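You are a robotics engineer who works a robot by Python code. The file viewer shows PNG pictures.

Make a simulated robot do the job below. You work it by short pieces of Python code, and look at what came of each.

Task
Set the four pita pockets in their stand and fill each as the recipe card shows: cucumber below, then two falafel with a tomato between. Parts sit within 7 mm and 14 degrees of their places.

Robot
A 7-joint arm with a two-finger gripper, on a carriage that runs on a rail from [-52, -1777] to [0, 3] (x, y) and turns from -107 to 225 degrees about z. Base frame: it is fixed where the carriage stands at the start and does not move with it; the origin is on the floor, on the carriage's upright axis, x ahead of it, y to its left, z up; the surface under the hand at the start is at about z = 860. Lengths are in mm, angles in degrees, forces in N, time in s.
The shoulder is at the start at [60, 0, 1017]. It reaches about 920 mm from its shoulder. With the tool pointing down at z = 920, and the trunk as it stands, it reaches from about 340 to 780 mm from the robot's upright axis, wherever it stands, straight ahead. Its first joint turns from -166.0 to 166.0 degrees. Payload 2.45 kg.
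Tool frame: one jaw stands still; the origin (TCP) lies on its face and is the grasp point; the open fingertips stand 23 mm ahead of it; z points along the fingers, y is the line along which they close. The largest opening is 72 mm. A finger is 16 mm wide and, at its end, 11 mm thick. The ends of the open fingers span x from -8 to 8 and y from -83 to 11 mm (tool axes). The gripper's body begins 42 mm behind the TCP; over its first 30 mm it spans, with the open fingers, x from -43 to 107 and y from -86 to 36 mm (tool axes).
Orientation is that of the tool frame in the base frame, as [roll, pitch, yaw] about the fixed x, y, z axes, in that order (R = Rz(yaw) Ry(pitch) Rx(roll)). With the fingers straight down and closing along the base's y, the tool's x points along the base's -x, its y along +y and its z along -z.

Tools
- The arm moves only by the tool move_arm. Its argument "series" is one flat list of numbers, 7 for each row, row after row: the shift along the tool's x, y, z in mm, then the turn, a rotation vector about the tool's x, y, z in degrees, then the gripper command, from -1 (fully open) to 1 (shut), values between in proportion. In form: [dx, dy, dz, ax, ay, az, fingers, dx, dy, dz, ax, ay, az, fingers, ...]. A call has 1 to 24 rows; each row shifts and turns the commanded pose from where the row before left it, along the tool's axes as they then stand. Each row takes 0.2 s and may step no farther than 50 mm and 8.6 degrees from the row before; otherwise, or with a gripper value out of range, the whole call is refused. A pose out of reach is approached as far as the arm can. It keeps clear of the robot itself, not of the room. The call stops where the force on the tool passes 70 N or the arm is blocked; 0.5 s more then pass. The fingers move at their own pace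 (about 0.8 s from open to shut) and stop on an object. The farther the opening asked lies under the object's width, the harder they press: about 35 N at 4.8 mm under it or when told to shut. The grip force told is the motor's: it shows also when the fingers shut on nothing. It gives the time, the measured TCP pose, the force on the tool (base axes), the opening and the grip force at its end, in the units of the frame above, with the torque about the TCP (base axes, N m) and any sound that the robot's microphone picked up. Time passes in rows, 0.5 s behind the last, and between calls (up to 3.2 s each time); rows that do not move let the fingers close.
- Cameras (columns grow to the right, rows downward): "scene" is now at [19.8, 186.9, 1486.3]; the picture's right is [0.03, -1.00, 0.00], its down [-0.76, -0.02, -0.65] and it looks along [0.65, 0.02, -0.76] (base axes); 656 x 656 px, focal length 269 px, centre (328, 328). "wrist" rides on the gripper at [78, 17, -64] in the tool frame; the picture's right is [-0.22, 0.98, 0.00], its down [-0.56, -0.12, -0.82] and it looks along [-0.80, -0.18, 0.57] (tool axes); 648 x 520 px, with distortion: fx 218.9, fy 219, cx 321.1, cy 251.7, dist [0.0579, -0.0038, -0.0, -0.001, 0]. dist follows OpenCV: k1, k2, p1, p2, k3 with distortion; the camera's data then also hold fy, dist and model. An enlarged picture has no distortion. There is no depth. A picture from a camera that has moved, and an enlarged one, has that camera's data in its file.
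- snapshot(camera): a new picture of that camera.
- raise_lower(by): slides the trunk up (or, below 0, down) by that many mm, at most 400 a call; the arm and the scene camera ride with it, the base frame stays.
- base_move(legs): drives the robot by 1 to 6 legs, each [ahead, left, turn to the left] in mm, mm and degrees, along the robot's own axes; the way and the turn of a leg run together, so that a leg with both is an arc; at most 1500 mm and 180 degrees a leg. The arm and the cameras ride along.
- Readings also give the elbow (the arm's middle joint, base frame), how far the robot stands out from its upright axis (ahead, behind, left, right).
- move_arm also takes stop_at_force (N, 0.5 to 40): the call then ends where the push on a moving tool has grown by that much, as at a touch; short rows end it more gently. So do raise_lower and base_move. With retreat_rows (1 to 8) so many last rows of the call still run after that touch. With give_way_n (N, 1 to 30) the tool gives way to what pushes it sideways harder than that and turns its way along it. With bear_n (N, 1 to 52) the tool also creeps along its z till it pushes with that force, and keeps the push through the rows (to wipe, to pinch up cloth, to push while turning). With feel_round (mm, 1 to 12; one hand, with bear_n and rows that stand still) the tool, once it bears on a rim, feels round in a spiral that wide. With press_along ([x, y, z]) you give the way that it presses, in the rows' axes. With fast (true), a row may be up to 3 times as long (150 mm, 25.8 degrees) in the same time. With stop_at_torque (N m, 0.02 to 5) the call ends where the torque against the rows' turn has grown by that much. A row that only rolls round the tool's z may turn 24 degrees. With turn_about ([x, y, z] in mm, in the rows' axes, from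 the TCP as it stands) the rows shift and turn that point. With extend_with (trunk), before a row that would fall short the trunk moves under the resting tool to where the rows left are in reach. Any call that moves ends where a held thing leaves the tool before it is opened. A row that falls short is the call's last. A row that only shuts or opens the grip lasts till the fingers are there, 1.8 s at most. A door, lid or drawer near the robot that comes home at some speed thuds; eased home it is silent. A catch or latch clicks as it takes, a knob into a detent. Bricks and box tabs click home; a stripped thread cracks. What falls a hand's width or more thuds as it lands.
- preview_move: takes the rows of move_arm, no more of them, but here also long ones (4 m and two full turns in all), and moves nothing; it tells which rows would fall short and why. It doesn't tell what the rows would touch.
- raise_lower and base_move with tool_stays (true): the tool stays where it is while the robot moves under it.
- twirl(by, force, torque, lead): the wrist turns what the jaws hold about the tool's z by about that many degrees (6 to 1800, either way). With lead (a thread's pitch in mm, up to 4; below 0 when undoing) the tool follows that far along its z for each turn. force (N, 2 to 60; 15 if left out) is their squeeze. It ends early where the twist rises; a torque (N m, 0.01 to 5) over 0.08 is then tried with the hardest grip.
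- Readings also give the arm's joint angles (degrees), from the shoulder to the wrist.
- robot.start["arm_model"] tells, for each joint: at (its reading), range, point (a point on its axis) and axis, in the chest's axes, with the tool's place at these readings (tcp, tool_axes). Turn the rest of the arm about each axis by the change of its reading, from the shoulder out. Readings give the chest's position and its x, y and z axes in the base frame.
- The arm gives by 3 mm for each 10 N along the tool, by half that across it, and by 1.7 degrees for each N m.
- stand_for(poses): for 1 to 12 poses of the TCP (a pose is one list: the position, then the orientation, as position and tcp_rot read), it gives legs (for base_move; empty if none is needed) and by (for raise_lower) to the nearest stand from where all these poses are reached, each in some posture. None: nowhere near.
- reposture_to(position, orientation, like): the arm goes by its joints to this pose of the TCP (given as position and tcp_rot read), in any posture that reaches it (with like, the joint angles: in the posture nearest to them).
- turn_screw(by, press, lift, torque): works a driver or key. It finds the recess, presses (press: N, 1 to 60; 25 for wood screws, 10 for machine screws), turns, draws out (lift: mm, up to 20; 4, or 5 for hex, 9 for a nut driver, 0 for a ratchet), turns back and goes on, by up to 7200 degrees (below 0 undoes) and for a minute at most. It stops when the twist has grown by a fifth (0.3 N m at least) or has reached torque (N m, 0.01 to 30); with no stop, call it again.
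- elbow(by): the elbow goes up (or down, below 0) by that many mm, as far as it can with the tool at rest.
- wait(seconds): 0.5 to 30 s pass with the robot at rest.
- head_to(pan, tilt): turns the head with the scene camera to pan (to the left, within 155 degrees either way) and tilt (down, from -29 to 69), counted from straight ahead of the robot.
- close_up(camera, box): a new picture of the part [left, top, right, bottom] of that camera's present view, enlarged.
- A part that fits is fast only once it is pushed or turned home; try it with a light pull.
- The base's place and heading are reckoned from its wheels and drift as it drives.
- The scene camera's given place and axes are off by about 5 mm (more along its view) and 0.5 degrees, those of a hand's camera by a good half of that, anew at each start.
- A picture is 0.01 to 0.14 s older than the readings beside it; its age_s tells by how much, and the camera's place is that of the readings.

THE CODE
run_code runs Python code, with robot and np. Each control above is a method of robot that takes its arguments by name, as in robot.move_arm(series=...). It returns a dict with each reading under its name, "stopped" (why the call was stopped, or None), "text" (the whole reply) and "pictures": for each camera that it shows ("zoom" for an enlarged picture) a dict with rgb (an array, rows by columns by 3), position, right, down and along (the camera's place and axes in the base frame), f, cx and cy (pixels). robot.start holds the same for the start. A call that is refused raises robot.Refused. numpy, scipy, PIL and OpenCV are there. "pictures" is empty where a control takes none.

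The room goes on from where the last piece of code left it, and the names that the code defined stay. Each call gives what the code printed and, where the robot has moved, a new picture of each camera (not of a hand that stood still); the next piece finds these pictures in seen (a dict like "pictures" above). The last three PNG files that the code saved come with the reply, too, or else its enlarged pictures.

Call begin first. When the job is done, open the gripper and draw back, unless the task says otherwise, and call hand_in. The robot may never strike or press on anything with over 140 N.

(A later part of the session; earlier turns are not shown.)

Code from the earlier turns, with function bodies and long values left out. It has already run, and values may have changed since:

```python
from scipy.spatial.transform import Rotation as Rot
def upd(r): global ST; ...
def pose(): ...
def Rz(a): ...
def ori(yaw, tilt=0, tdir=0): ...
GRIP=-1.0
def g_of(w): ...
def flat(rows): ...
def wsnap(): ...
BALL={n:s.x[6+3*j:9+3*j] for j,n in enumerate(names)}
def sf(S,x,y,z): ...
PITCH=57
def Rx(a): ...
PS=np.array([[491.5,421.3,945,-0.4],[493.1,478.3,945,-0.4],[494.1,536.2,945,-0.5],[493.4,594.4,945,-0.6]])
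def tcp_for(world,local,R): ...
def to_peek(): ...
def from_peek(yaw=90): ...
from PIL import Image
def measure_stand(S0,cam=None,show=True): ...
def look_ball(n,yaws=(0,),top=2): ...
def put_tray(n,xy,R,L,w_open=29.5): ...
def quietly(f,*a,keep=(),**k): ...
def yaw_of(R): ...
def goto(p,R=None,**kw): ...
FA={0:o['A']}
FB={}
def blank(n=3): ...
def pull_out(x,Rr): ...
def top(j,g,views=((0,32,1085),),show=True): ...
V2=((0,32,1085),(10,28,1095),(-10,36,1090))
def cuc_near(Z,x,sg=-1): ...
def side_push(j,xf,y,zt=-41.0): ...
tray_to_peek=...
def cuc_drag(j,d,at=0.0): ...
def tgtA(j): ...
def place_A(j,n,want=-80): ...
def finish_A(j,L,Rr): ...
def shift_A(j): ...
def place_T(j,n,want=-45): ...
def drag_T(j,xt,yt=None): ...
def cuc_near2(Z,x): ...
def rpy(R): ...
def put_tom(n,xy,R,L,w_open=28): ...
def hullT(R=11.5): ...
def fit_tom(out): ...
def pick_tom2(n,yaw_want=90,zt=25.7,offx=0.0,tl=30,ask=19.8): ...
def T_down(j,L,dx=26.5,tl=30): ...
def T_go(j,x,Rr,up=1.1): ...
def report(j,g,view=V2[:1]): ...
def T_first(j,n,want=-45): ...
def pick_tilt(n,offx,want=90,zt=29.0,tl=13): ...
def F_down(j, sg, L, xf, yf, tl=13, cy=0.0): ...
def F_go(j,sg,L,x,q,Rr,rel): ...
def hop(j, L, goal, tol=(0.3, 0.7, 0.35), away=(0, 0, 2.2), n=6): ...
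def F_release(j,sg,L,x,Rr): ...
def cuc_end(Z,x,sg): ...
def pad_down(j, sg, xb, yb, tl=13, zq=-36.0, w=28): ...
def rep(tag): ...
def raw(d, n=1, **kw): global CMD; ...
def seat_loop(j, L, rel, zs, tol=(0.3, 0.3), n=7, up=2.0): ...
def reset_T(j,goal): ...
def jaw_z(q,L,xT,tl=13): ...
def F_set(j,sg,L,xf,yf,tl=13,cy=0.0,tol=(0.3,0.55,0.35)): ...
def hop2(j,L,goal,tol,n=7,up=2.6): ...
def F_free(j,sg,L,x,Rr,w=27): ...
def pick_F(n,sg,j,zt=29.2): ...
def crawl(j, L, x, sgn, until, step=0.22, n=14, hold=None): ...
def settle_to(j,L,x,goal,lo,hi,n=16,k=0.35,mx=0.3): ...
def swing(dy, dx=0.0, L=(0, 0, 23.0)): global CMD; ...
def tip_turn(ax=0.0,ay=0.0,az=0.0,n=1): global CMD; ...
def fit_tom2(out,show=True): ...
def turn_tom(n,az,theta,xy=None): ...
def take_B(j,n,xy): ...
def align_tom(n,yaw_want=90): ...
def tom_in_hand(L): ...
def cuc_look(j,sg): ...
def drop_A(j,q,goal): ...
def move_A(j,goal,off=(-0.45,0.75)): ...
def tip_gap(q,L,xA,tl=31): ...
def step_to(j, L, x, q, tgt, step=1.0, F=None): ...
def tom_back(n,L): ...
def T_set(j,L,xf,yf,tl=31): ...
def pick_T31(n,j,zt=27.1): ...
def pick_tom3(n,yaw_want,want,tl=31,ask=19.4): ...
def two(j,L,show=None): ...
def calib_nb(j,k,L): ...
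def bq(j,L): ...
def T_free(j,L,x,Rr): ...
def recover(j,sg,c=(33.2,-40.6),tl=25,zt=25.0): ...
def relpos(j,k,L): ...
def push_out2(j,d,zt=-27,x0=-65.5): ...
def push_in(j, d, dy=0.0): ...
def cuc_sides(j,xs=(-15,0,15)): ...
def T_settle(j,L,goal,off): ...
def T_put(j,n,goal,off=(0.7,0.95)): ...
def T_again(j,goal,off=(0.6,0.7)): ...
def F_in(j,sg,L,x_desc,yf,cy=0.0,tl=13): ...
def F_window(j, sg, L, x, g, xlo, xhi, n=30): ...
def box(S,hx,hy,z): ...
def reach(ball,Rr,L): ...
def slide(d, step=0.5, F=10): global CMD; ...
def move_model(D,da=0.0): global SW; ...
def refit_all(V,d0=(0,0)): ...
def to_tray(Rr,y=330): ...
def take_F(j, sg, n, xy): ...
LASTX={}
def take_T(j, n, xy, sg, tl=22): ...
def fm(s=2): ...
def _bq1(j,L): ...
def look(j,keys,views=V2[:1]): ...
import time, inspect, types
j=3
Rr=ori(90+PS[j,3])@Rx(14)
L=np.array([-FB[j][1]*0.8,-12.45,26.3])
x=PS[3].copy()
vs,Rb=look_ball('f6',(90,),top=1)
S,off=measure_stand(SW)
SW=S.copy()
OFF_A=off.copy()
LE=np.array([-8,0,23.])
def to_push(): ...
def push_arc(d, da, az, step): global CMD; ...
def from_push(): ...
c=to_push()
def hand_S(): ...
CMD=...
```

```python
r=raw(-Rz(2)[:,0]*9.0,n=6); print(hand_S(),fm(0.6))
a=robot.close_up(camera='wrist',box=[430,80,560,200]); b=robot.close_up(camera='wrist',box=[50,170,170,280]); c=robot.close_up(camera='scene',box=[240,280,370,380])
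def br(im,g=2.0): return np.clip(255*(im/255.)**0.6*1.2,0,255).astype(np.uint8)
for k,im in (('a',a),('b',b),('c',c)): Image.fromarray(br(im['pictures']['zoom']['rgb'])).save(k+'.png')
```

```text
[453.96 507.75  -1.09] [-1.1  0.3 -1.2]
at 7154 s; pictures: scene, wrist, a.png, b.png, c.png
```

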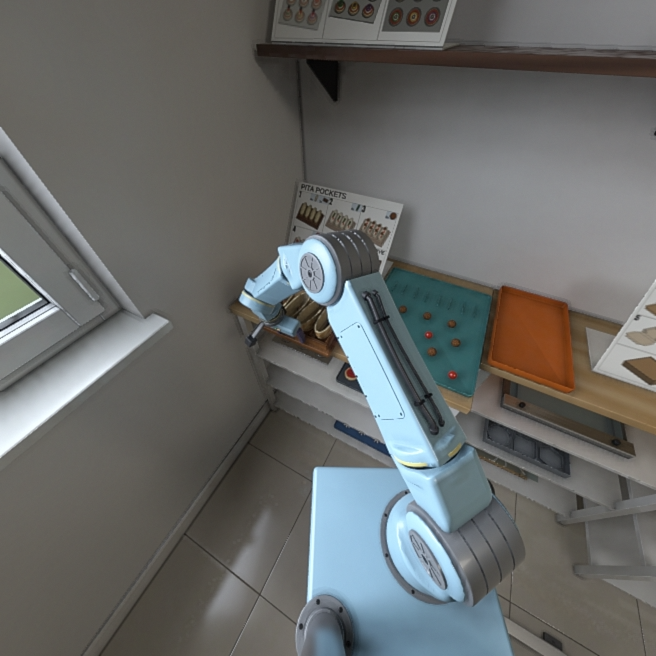

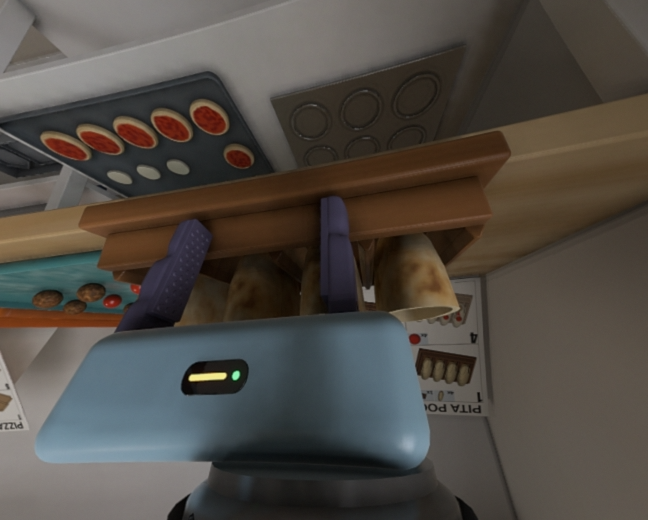

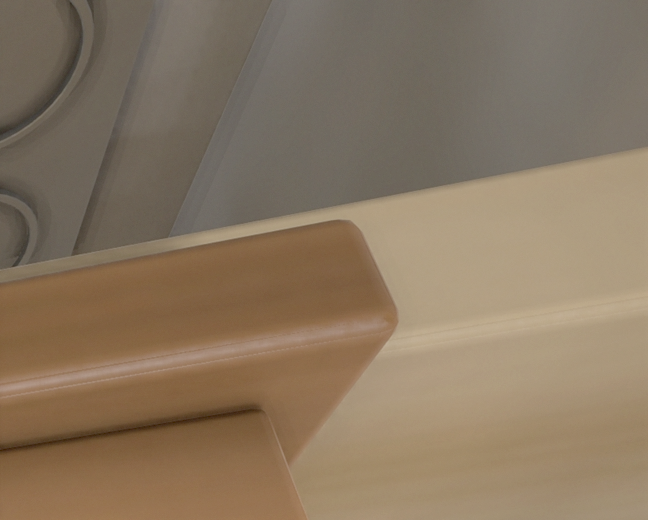

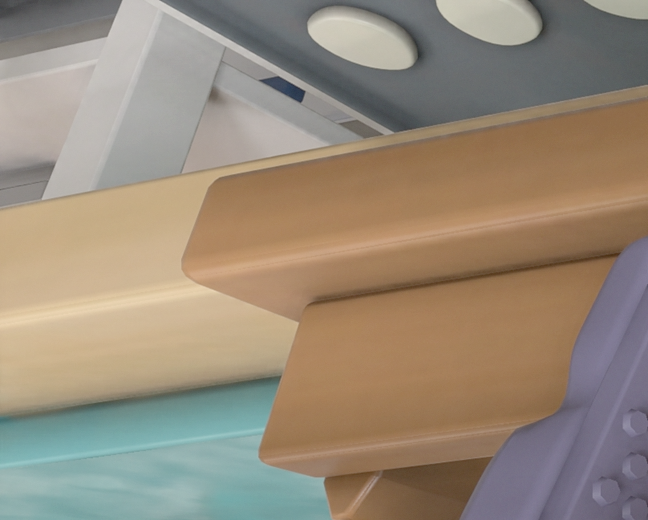

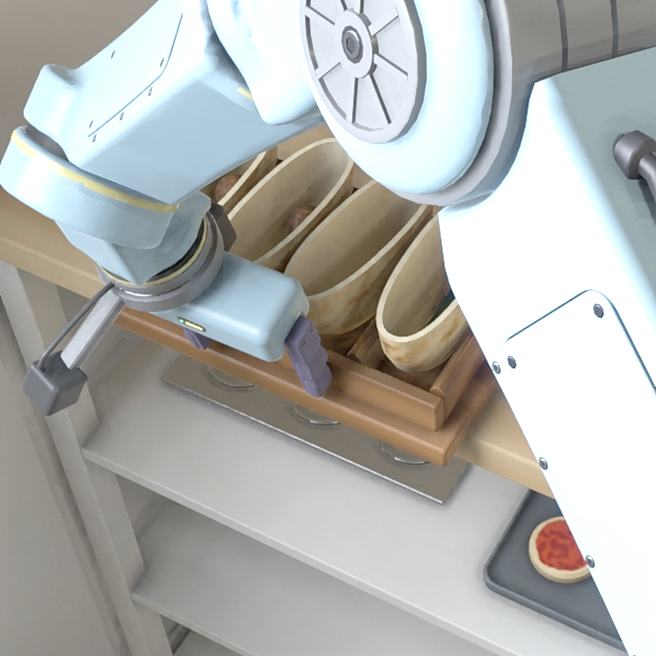

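```python
PUSH0=pose(); p,R=PUSH0; CMD=pose()
quietly(goto,p+[-70,0,0],R,step=10,gain=0,quiet=True,stop_at_force=5)
r=goto(p+[-80,0,-105],R,step=10,gain=0,stop_at_force=5)
a=robot.snapshot(camera='wrist')['pictures']['wrist']; print(a['position'])
Image.fromarray(br(a['rgb'])).save('a.png')
```

```text
at [290.3 546.4 807.2] err [-0.1 -0.2  0.9] aerr [ 0.1  -0.    0.33] F [0.6, 0.8, -0.3] w 72.1 gf 0.1 stop None J [-39  60   9  93 -57  35 102]
[198.1 564.5 849.7]
at 7162 s; pictures: scene, wrist, a.png
```

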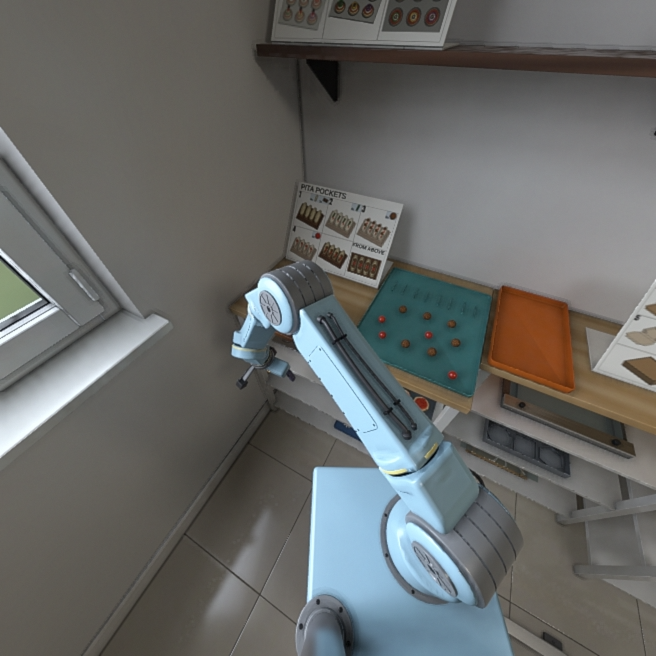

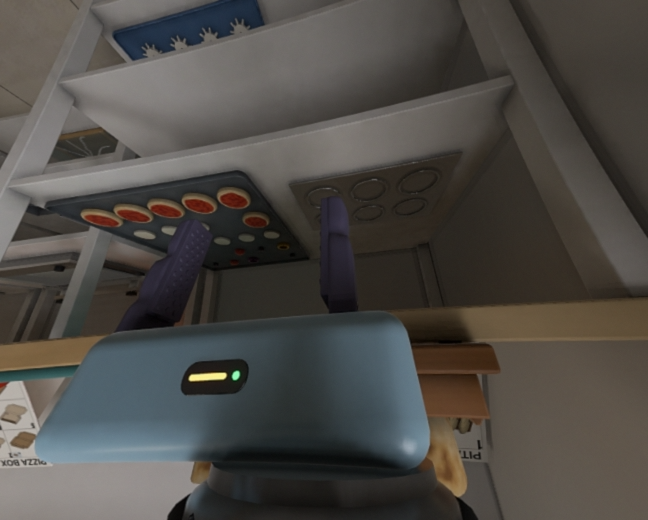

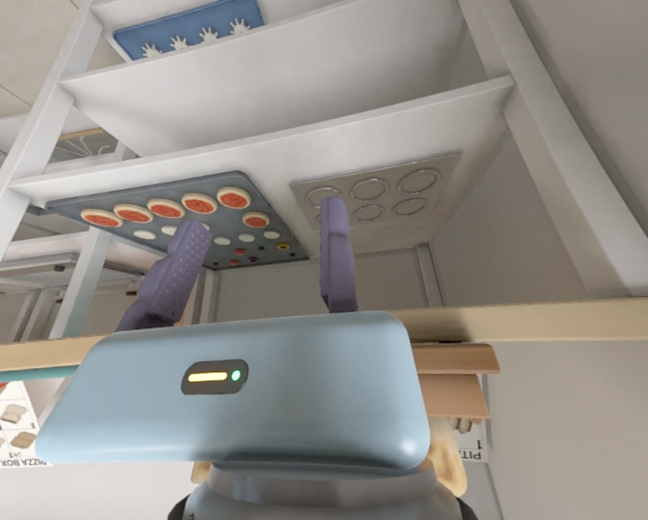

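```python
a=robot.close_up(camera='wrist',box=[410,315,510,395])['pictures']['zoom']; Image.fromarray(br(a['rgb'])).save('a.png')
b=robot.close_up(camera='wrist',box=[450,325,505,369])['pictures']['zoom']; Image.fromarray(br(b['rgb'])).save('b.png'); ZU=a
print({k:a[k] for k in ('position','right','down','along','f','cx','cy')})
```

```text
{'position': array([198.1, 564.5, 849.7]), 'right': array([0.22, 0.97, 0.06]), 'down': array([ 0.32, -0.13,  0.94]), 'along': array([ 0.92, -0.19, -0.34]), 'f': 1454.6, 'cx': -567.0, 'cy': -404.2}
at 7162 s; pictures: a.png, b.png
```

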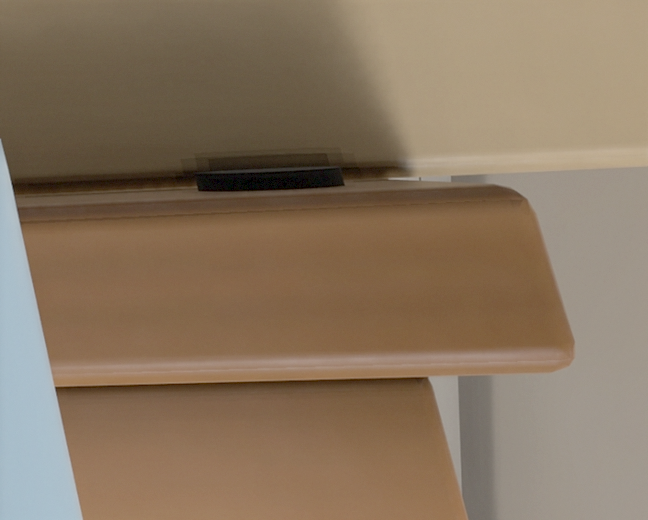

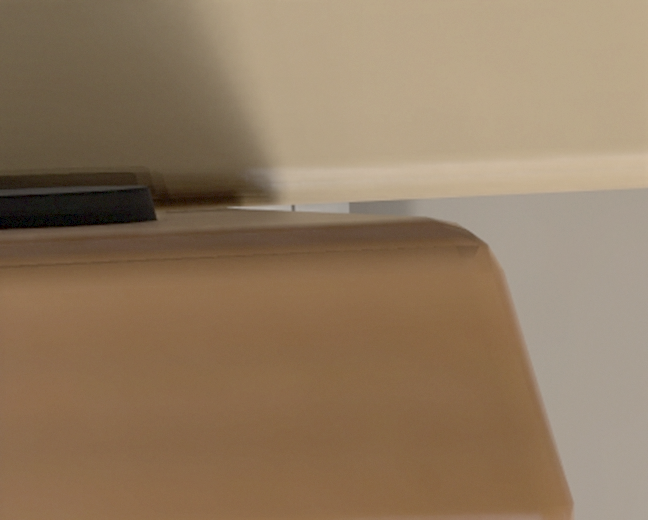

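```python
p,R=PUSH0
quietly(goto,p+[-70,0,0],R,step=15,gain=0,quiet=True,stop_at_force=5); r=quietly(goto,p+[-10,0,0],R,step=8,gain=0.1,quiet=True,stop_at_force=4); assert not r['stopped']
ex=Rz(-1.5)[:,0]; r=quietly(goto,CMD[0]+ex*10,R,step=0.8,gain=0,quiet=True); print(hand_S(),pose()[0],fm(0.6))
for i in range(6):
    f=fm(0.6)
    if f[0]<-6.5: break
    raw(ex*1.0,n=2)
print(hand_S(),pose()[0],f)
for i in range(5):
    r=raw(ex*0.5+[0,0,1.0],n=3,stop_at_force=10); print(r['stopped'],hand_S(),pose()[0],fm(0.6))
blank(3)
```

```text
[451.74 506.93  -0.57] [368.1 545.  909.8] [ 0.6 -0.5 -0.4]
[453.18 506.17  -1.49] [370.3 545.6 909.1] [-6.9 -0.2 -0.7]
None [453.08 506.08  -1.57] [370.3 545.6 909.3] [-6.5  0.6 -1.5]
None [453.64 506.25  -1.65] [370.9 545.8 910.2] [-6.6 -0.1 -3. ]
None [453.54 505.95  -1.65] [370.8 545.5 911.6] [-6.8 -0.5 -2.8]
None [455.04 505.65  -1.65] [372.3 545.2 912.3] [-6.4  0.2 -3.4]
None [452.88 505.44  -1.67] [370.2 545.1 912.5] [-7.9 -0.2 -3.2]
at 7186 s; pictures: scene, wrist, z0.png, z1.png, z2.png
```

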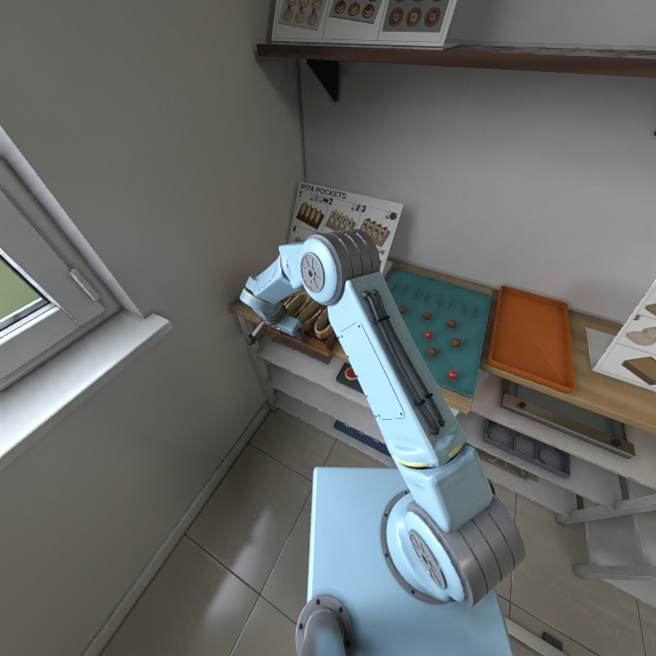

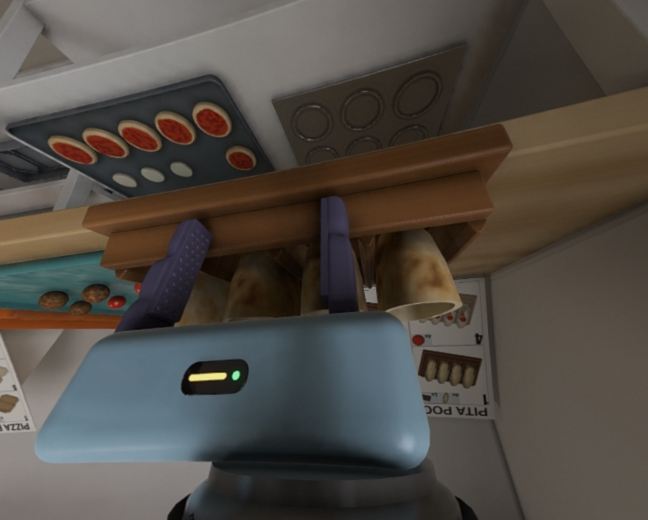

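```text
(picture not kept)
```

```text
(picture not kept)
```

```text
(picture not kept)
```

```python
for i in range(6):
    r=raw(ex*1.5+[0,0,0.4 if i<3 else 0],n=3,stop_at_force=8); f=fm(0.6); print(r['stopped'],hand_S(),pose()[0],f)
    if r['stopped']: CMD=pose()
    if f[0]<-12 or r['stopped']: break
```

```text
None [453.   505.6   -1.55] [370.3 545.  913. ] [-11.4   1.6  -3.7]
None [452.71 504.9   -1.66] [370.2 544.5 913.3] [-15.   -1.8  -4. ]
at 7189 s; pictures: scene, wrist
```

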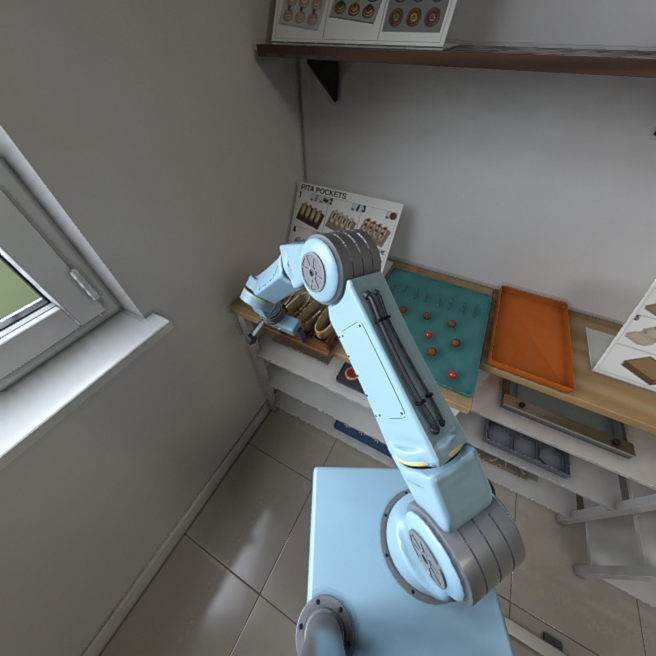

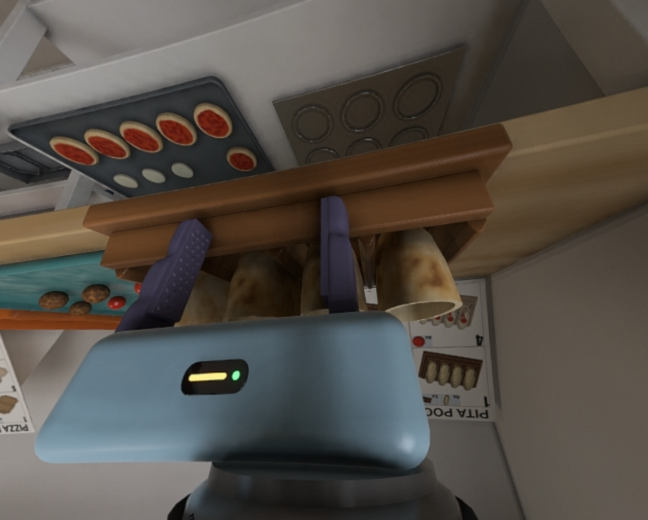

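```python
raw(-ex*7.0,n=7); CMD=pose(); p,R=CMD
quietly(goto,p+[-45,0,0],R,step=8,gain=0,quiet=True)
SW[:]=[453.6,507.5,-1.6]; R45=ori(SW[2],45,SW[2]); LW=np.array([-8,0,12.])
r=goto(tcp_for(sf(SW,-125,36,866),LW,R45),R45,step=10,astep=4,gain=0.15,stop_at_force=5); assert not r['stopped']
r=quietly(goto,tcp_for(sf(SW,-98,36,861),LW,R45),R45,step=4,gain=0.1,quiet=True,stop_at_force=4); assert not r['stopped']
def edge_now():
    p,R=pose(); return Rz(SW[2]).T@(p+R@LW-np.r_[SW[:2],0])
print(edge_now())
```

```text
at [317.1 546.2 870.6] err [ 1.58 -1.17  1.77] aerr [-0.07  0.1   0.43] F [-0.4, -0.5, 0.2] w 71.9 gf 0.0 stop None J [-59  57 -12  97 -78  44 126]
[-97.58  35.32 860.67]
at 7197 s; pictures: scene, wrist
```

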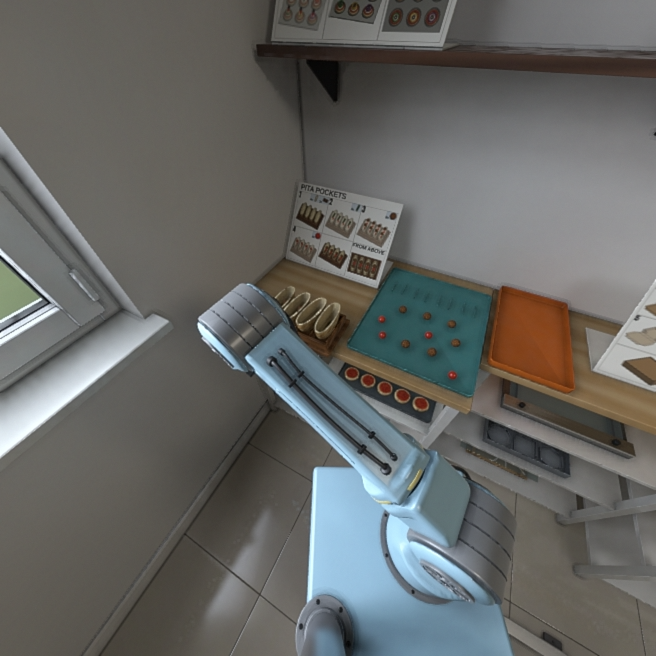

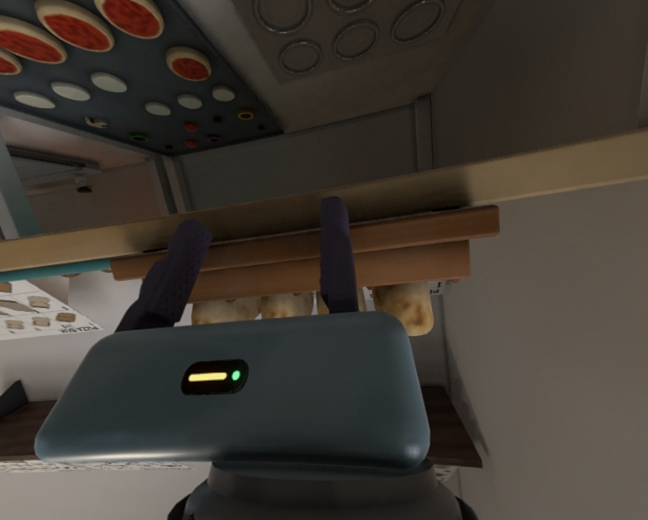

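```python
ex=Rz(SW[2])[:,0]
r=quietly(goto,CMD[0]+ex*22,R45,step=1.0,gain=0,quiet=True,stop_at_force=2.5); print(bool(r['stopped']),edge_now(),fm(0.6)); assert r['stopped']
def feet(fn):
    a=robot.close_up(camera='wrist',box=[400,180,480,244])['pictures']['zoom']['rgb']; b=robot.close_up(camera='wrist',box=[110,220,190,284])['pictures']['zoom']['rgb']
    Image.fromarray(np.concatenate([br(b),br(a)],1)).resize((1100,441)).save(fn)
feet('a.png')
for i in range(6):
    r=raw(ex*0.4+[0,0,1.0],n=3,stop_at_force=8); f=fm(0.6); print(r['stopped'],edge_now(),f)
    if r['stopped']: CMD=pose(); break
    if np.linalg.norm(f)>14: break
feet('b.png'); blank(1)
```

```text
True [-83.16  34.8  861.37] [ 0.8 -0.6 -0.6]
None [-82.87  34.91 862.37] [0.5 0.3 0. ]
None [-83.7   35.52 862.02] [-1.6  0.3 -2. ]
None [-83.5   35.58 862.12] [-2.9 -0.9 -3.6]
None [-83.6  35.6 862.3] [-4.5 -1.1 -5.3]
None [-82.43  36.5  864.77] [-3.5  0.2 -5.5]
None [-82.44  36.58 864.77] [-5.4 -1.4 -6.5]
at 7210 s; pictures: scene, wrist, a.png, b.png, z0.png
```

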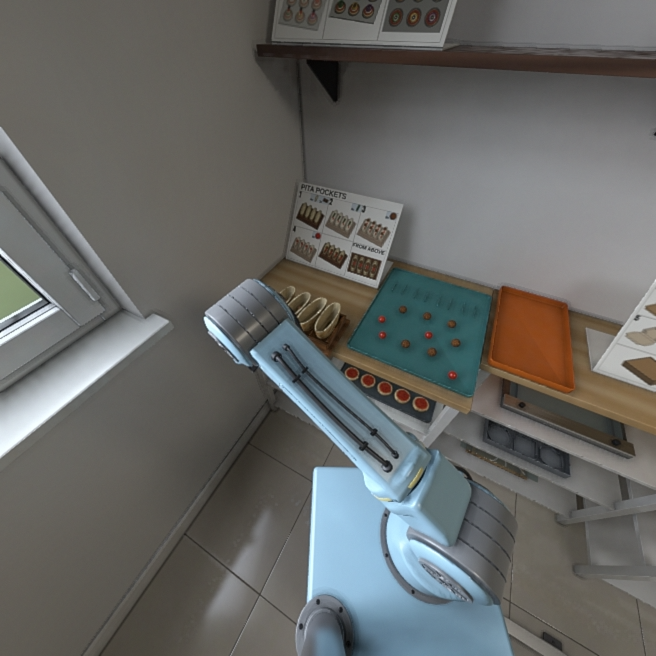

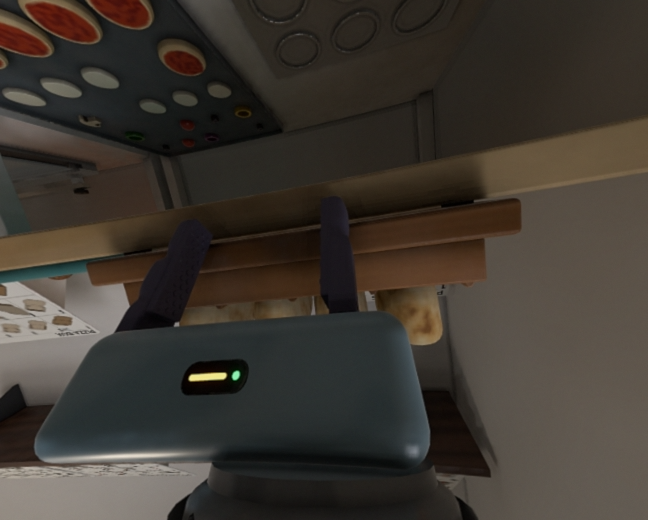

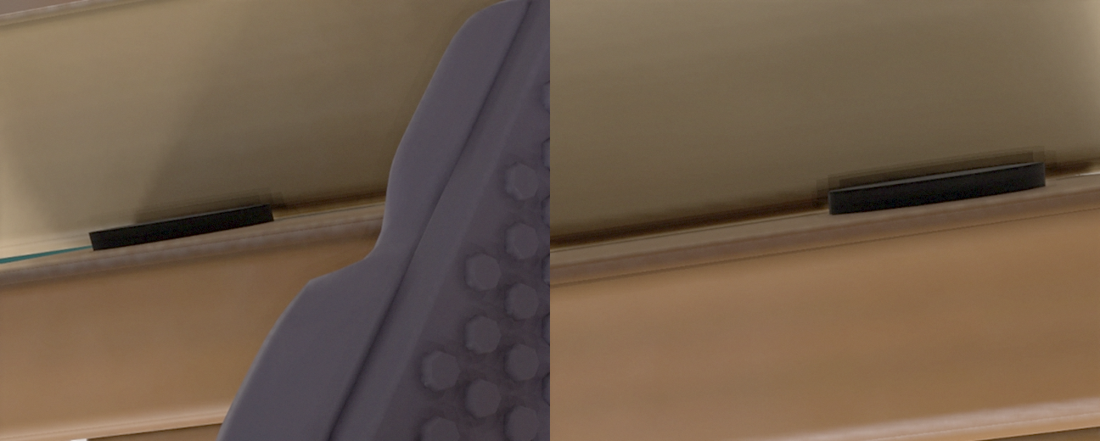

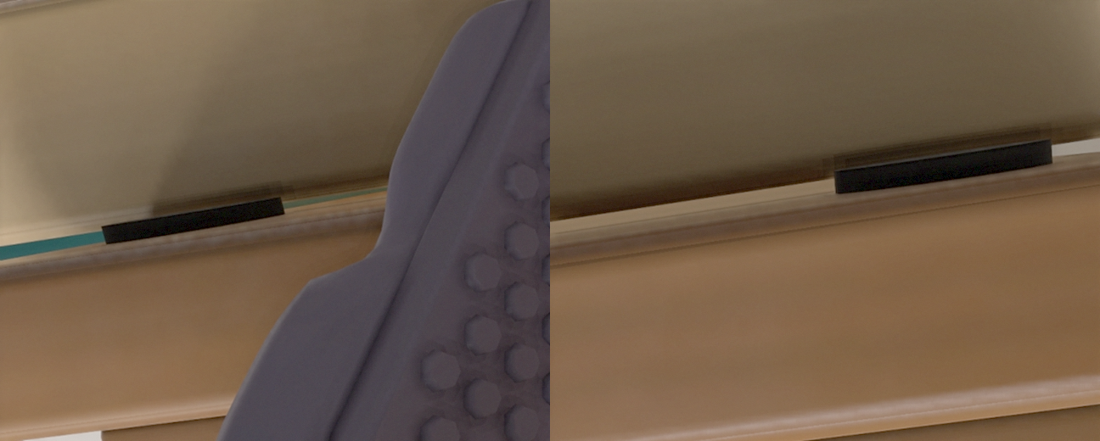

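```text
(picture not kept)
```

```python
for i in range(3):
    r=raw([0,0,1.0],n=3,stop_at_force=8); f=fm(0.6); print(r['stopped'],edge_now(),f)
feet('a.png')
for i in range(6):
    r=raw(ex*1.5,n=3,stop_at_force=8); f=fm(0.6); print(r['stopped'],edge_now(),f)
    if r['stopped']: CMD=pose(); break
    if abs(f[0])>12: break
feet('b.png'); blank(1)
```

```text
None [-81.83  36.38 865.27] [-5.4 -2.6 -9.1]
None [-82.01  35.87 867.6 ] [-1.8 -0.7 -5.2]
None [-81.91  36.07 868.12] [-1.6 -2.  -4.9]
None [-78.12  36.38 868.52] [-1.5 -0.5 -5.3]
None [-77.91  36.01 868.72] [-2.9  0.  -4.8]
None [-76.72  36.54 868.52] [-2.8  0.2 -5.1]
None [-74.21  36.11 867.62] [-3.   0.5 -5.5]
None [-72.81  36.08 867.92] [-3.2  0.8 -5.1]
None [-70.19  35.63 867.82] [-2.3 -0.6 -5.3]
at 7224 s; pictures: scene, wrist, a.png, b.png, z0.png
```

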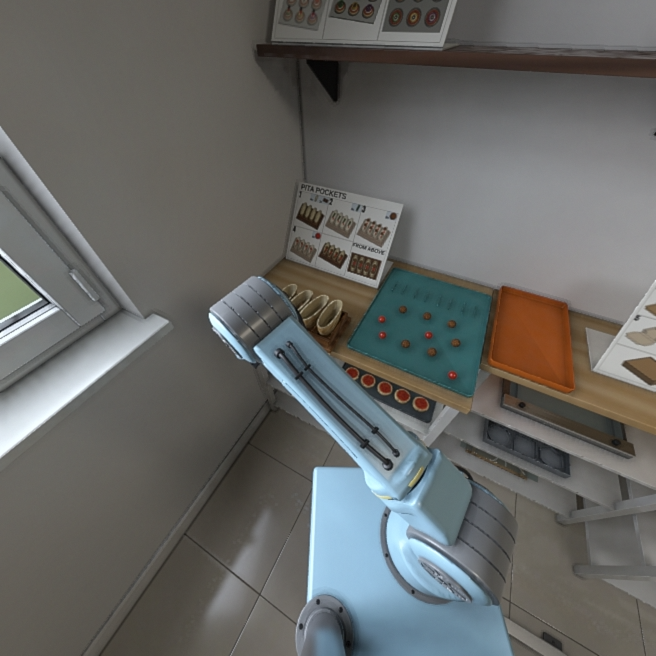

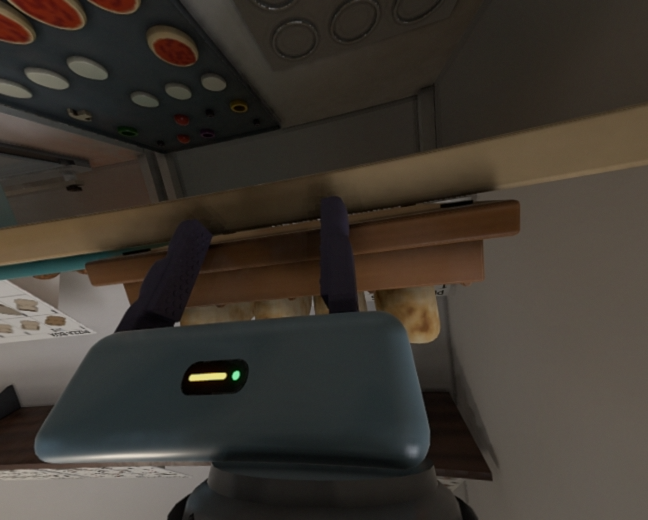

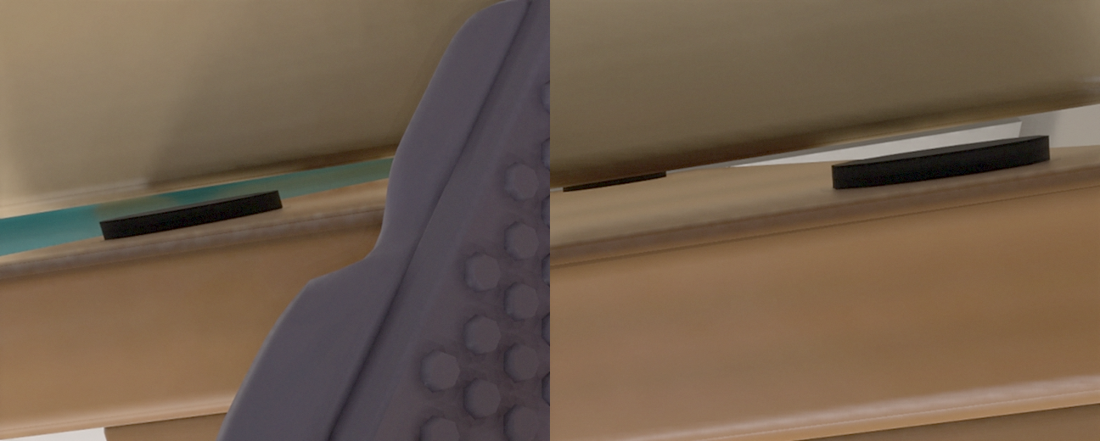

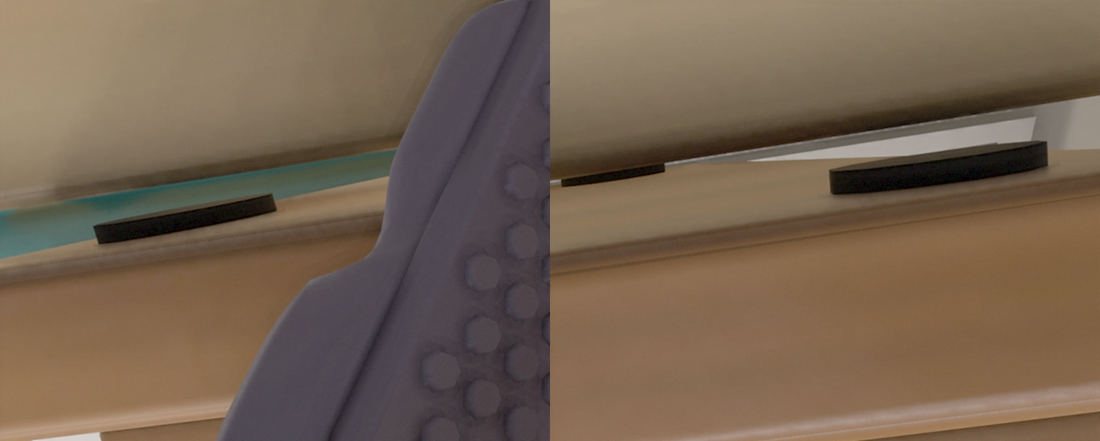

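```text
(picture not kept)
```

```python
r=raw(ex*2.0,n=4,stop_at_force=8); e1=edge_now(); print(e1)
for i in range(5):
    r=raw([0,0,-2.0],n=6,stop_at_force=8); f=fm(0.6); print(r['stopped'],edge_now(),f)
    if abs(f[2])<1.2: break
feet('a.png')
move_model(np.array([453.6-449.87,0])*0+ex[:2]*(e1[0]+82),0); PS[:,0]+=3.7
p,R=CMD; quietly(goto,p-ex*35,R,step=4,gain=0,quiet=True); Rs=ori(SW[2],15,SW[2])
quietly(goto,tcp_for(sf(SW,-135,36,900),LE,Rs),Rs,step=15,astep=5,gain=0.1,quiet=True); quietly(goto,tcp_for(sf(SW,-125,36,995),LE,Rs),Rs,step=25,gain=0.1,quiet=True)
quietly(to_peek); R=ori(180,25,10); quietly(goto,tcp_for([SW[0]+6,SW[1]-8,1200],[84,18,-65],R),R,gain=0.15,g=g_of(72),quiet=True)
LASTX.clear(); refit_all(wsnap(),(0,0)); S,off=measure_stand(SW); print(SW); print(off-OFF_A); print(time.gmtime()[3:6])
```

```text
[-69.5   35.94 868.32]
None [-67.24  37.33 867.32] [-2.6 -0.6 -4.5]
None [-67.73  37.2  866.05] [-2.4 -1.7 -4.9]
None [-68.23  37.3  863.57] [ 0.7 -0.4 -0.7]
0 [471.2  422.3  942.85  -0.67] (257, 0.07892699639384845)
1 [473.91 480.27 942.78  -9.46] (290, 0.08045625659680351)
2 [472.35 536.47 942.72  -6.13] (309, 0.09122886040162512)
3 [476.02 593.5  942.17  -0.81] (311, 0.08340829900489068)
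stand [464.74 506.31  -2.93   1.03] res 8.8 match [0.48 0.38 0.5  0.51 0.87 0.9 ]
[[11.51  3.43  2.18]
 [11.35  2.69 -6.62]
 [ 7.12  0.01 -3.29]
 [ 7.92 -1.58  2.04]]
[466.09 507.15  -1.6 ]
[[8.06 2.87 1.13]
 [7.44 2.07 1.01]
 [6.32 1.11 0.96]
 [4.78 0.24 0.92]]
(10, 59, 5)
at 7244 s; pictures: scene, wrist, a.png, ends.png
```

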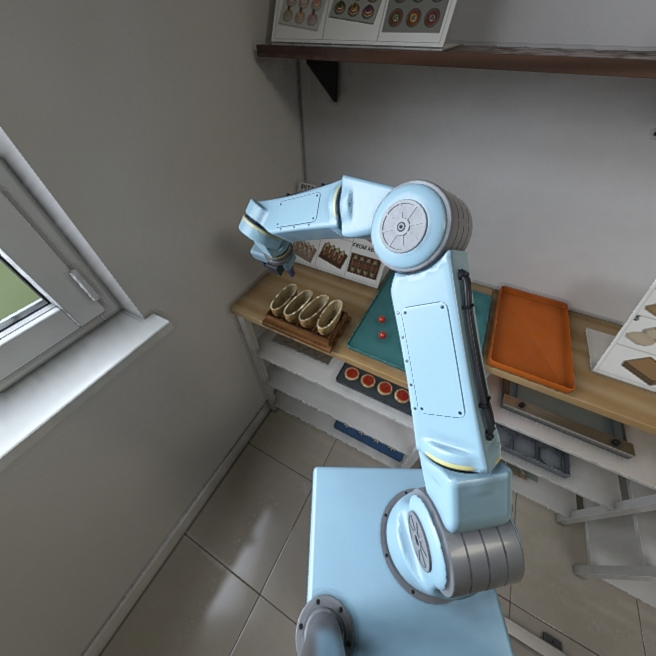

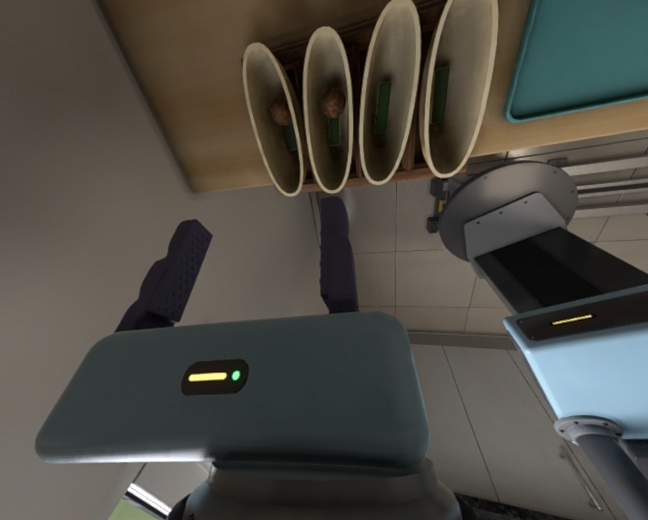

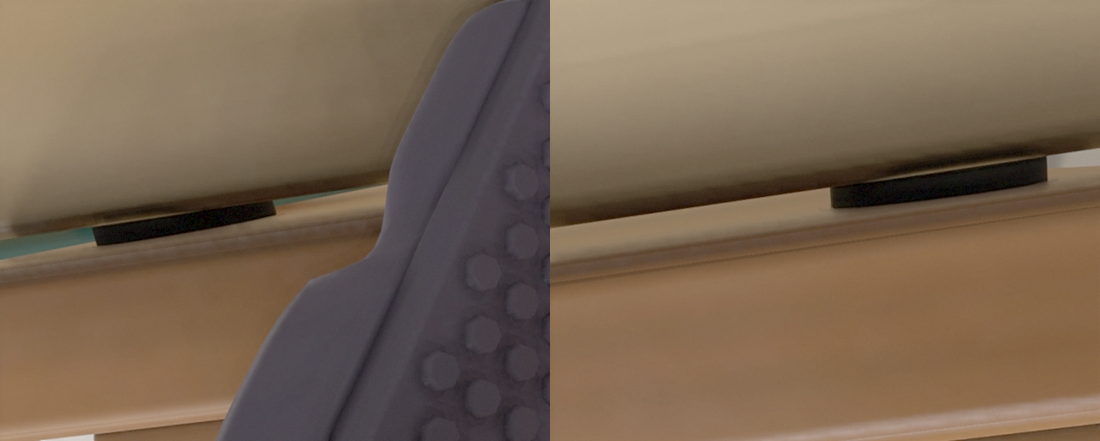

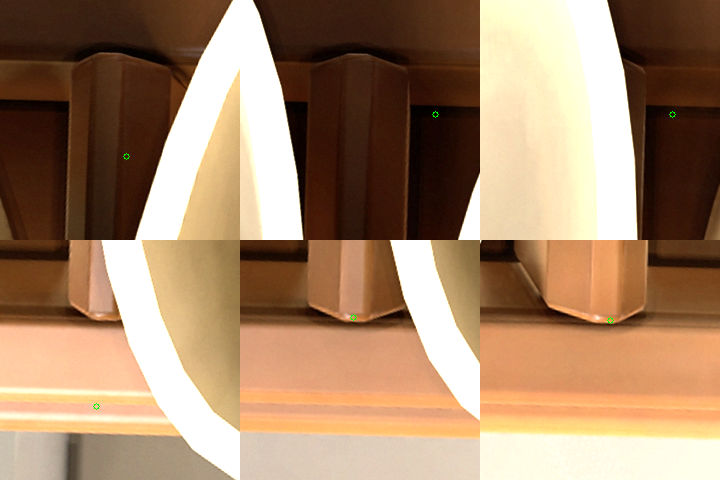

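```python
SW[:]=[469.9,507.7,-1.7]; S,off=measure_stand(SW); SW=S.copy(); print(off-OFF_A); OFF_B=off.copy()
o2=top(2,{'A':FA[2][:2]},V2[:1]); o3=top(3,{'A':FA[3][:2]},V2[:1]); print(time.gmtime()[3:6])
```

```text
stand [472.17 508.23  -1.66   1.02] res 6.2 match [0.53 0.86 0.51 0.42 0.88 0.91]
[[ 3.31  0.77  1.03]
 [ 4.22  0.78 -7.77]
 [ 1.07 -1.09 -4.44]
 [ 3.04 -1.91  0.87]]
[[-0.14  0.2  -0.03]
 [ 0.31  0.16 -0.14]
 [ 0.27  0.02 -0.19]
 [-0.11 -0.09 -0.25]]
pocket 2 A x 19.25 y -1.72 yaw 0 q 0.77 (sd 0.00)
pocket 3 A x 19.38 y -1.22 yaw -0 q 0.64 (sd 0.00)
(10, 59, 50)
at 7246 s; pictures: scene, wrist, ends.png, top.png
```

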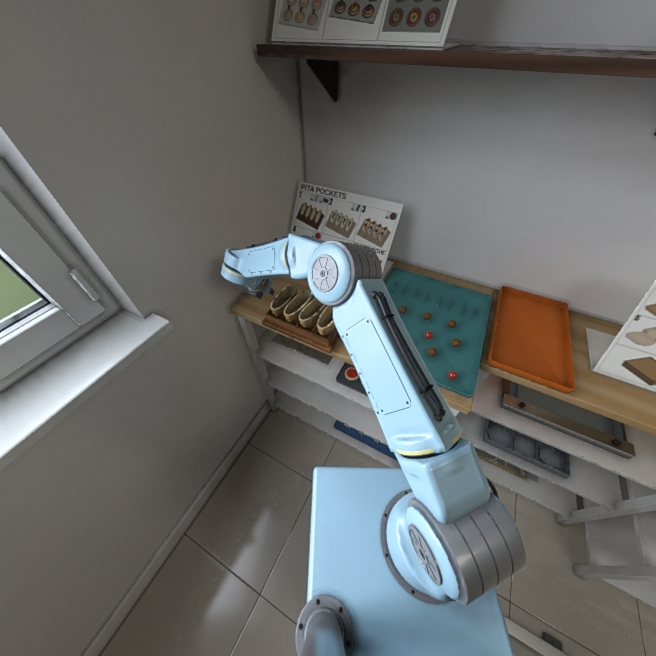

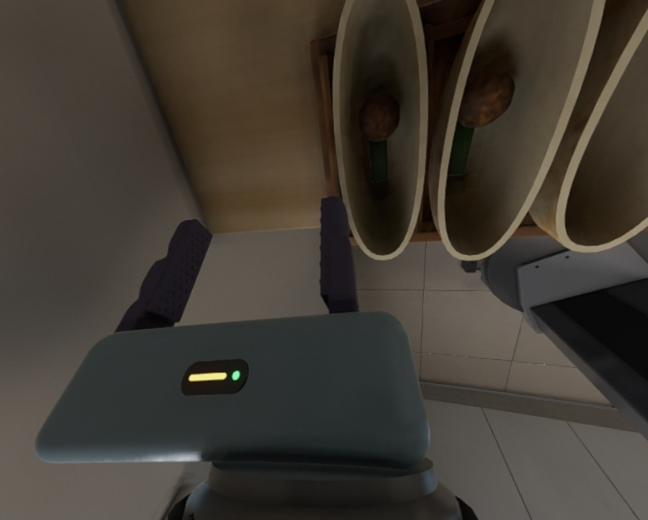

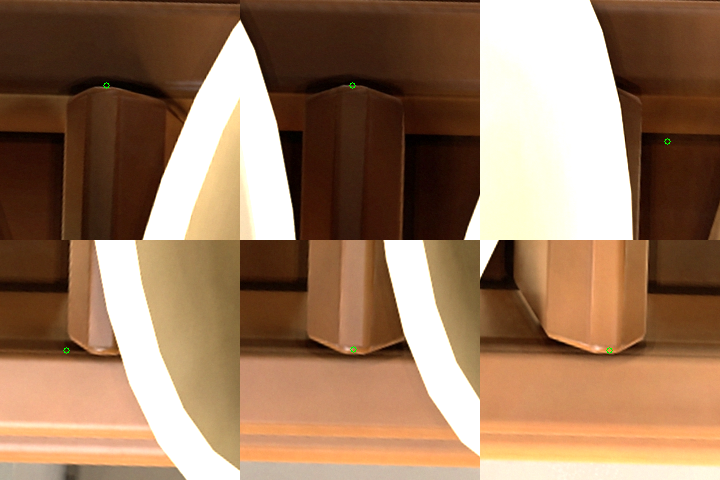

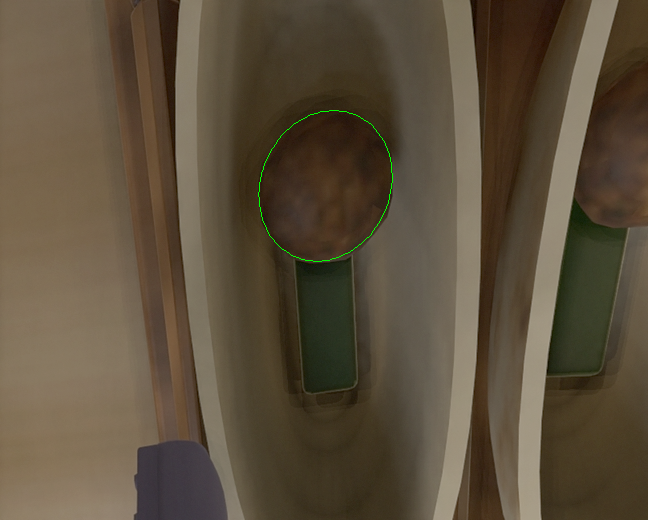

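```python
def stand_now():
    global SW
    S,off=quietly(measure_stand,SW); 
    if np.abs(S-SW)[:2].max()>1.2: SW=S-[0,0,0]; S,off=quietly(measure_stand,SW)
    SW=S.copy(); return off
def guess_stand():
    # from the pitas' rims and their last offsets
    global SW
    a=np.median(PS[:,3]-OFF_B[:,2]); c=np.median([PS[j,:2]-Rz(a)[:2,:2]@(OFF_B[j,:2]+[0,(j-1.5)*PITCH]) for j in range(4)],0); SW=np.r_[c,a]
SW[0]-=1.5
c=to_push(); assert -74<c[0]<-66
push_arc(33,2.0,1.5,4.0); print(hand_S()); from_push(); guess_stand(); print(SW); S,off=measure_stand(SW); print(off-OFF_B)
o2=top(2,{'A':FA[2][:2]},V2[:1]); o3=top(3,{'A':FA[3][:2]},V2[:1]); print(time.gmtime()[3:6])
```

```text
touch True [-72.15  36.77 890.08] [-0.2, 0.6, -0.9]
pushed stopped in row 6: the force on the tool changed by as much as was asked; the commanded pose now lies on the row's line, as far along as the tool got [-0.1, -0.3, 0.3] [398.2, 548.5, 912.8]
Traceback (most recent call last):
  File "code394", line 12, in <module>
    push_arc(33,2.0,1.5,4.0); print(hand_S()); from_push(); guess_stand(); print(SW); S,off=measure_stand(SW); print(off-OFF_B)
    ~~~~~~~~^^^^^^^^^^^^^^^^
  File "code382", line 17, in push_arc
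    print('pushed',r['stopped'],r['wrist_force'],r['position']); assert not r['stopped']; move_model(e[:2]*d,da)
                                                                        ^^^^^^^^^^^^^^^^
AssertionError
at 7263 s; pictures: scene, wrist
```

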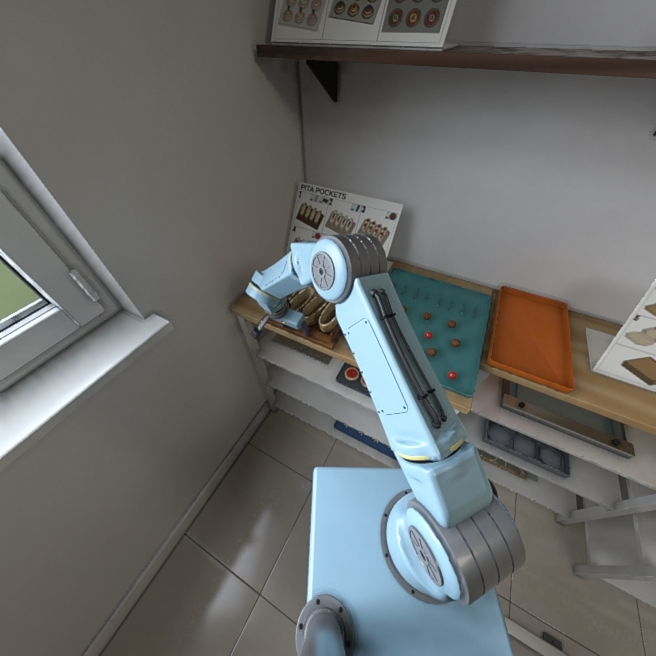

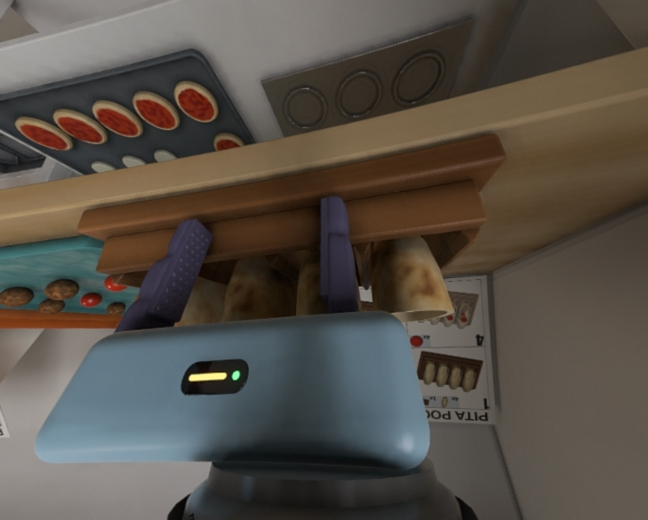

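```python
h=hand_S(); print(h); move_model(np.array([h[0]+1.5-SW[0],0.3]),0.8); print(SW)
for i in range(2):
    push_arc(11,0.8,1.5,0.5); print(hand_S(),fm(0.6))
from_push(); guess_stand(); print(SW); S,off=measure_stand(SW); print(off-OFF_B)
o2=top(2,{'A':FA[2][:2]},V2[:1]); o3=top(3,{'A':FA[3][:2]},V2[:1]); print(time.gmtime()[3:6])
```

```text
[481.45 509.94  -0.89]
[482.95 508.53  -0.86]
pushed None [-6.5, 1.1, 1.8] [404.8, 547.5, 912.9]
[488.3  509.41  -0.51] [-7.1  0.3  2.3]
pushed None [-8.2, -0.4, 2.9] [415.7, 546.8, 915.5]
[499.78 510.12   0.47] [-7.6 -2.4  2.1]
0 [501.46 422.77 943.54  -0.85] (280, 0.0832756811732306)
1 [504.94 479.97 943.53  -8.89] (302, 0.09052205644157482)
2 [501.96 535.8  943.54  -3.63] (278, 0.09083927962140917)
3 [501.27 592.41 943.08   2.58] (311, 0.08467731284893748)
[499.59 508.04  -0.16]
stand [499.78 508.76   0.28   1.02] res 7.6 match [0.55 0.87 0.5  0.48 0.74 0.92]
[[-0.86  1.52 -1.13]
 [ 2.72  0.69 -9.15]
 [ 0.02 -1.47 -3.86]
 [-0.47 -2.86  2.38]]
[[-4.17  0.75 -2.16]
 [-1.5  -0.09 -1.38]
 [-1.06 -0.38  0.58]
 [-3.5  -0.95  1.51]]
pocket 2 A x 19.30 y -1.71 yaw 0 q 0.78 (sd 0.00)
pocket 3 A x 19.32 y -1.25 yaw -0 q 0.63 (sd 0.00)
(11, 1, 43)
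at 7287 s; pictures: scene, wrist, ends.png, top.png
```

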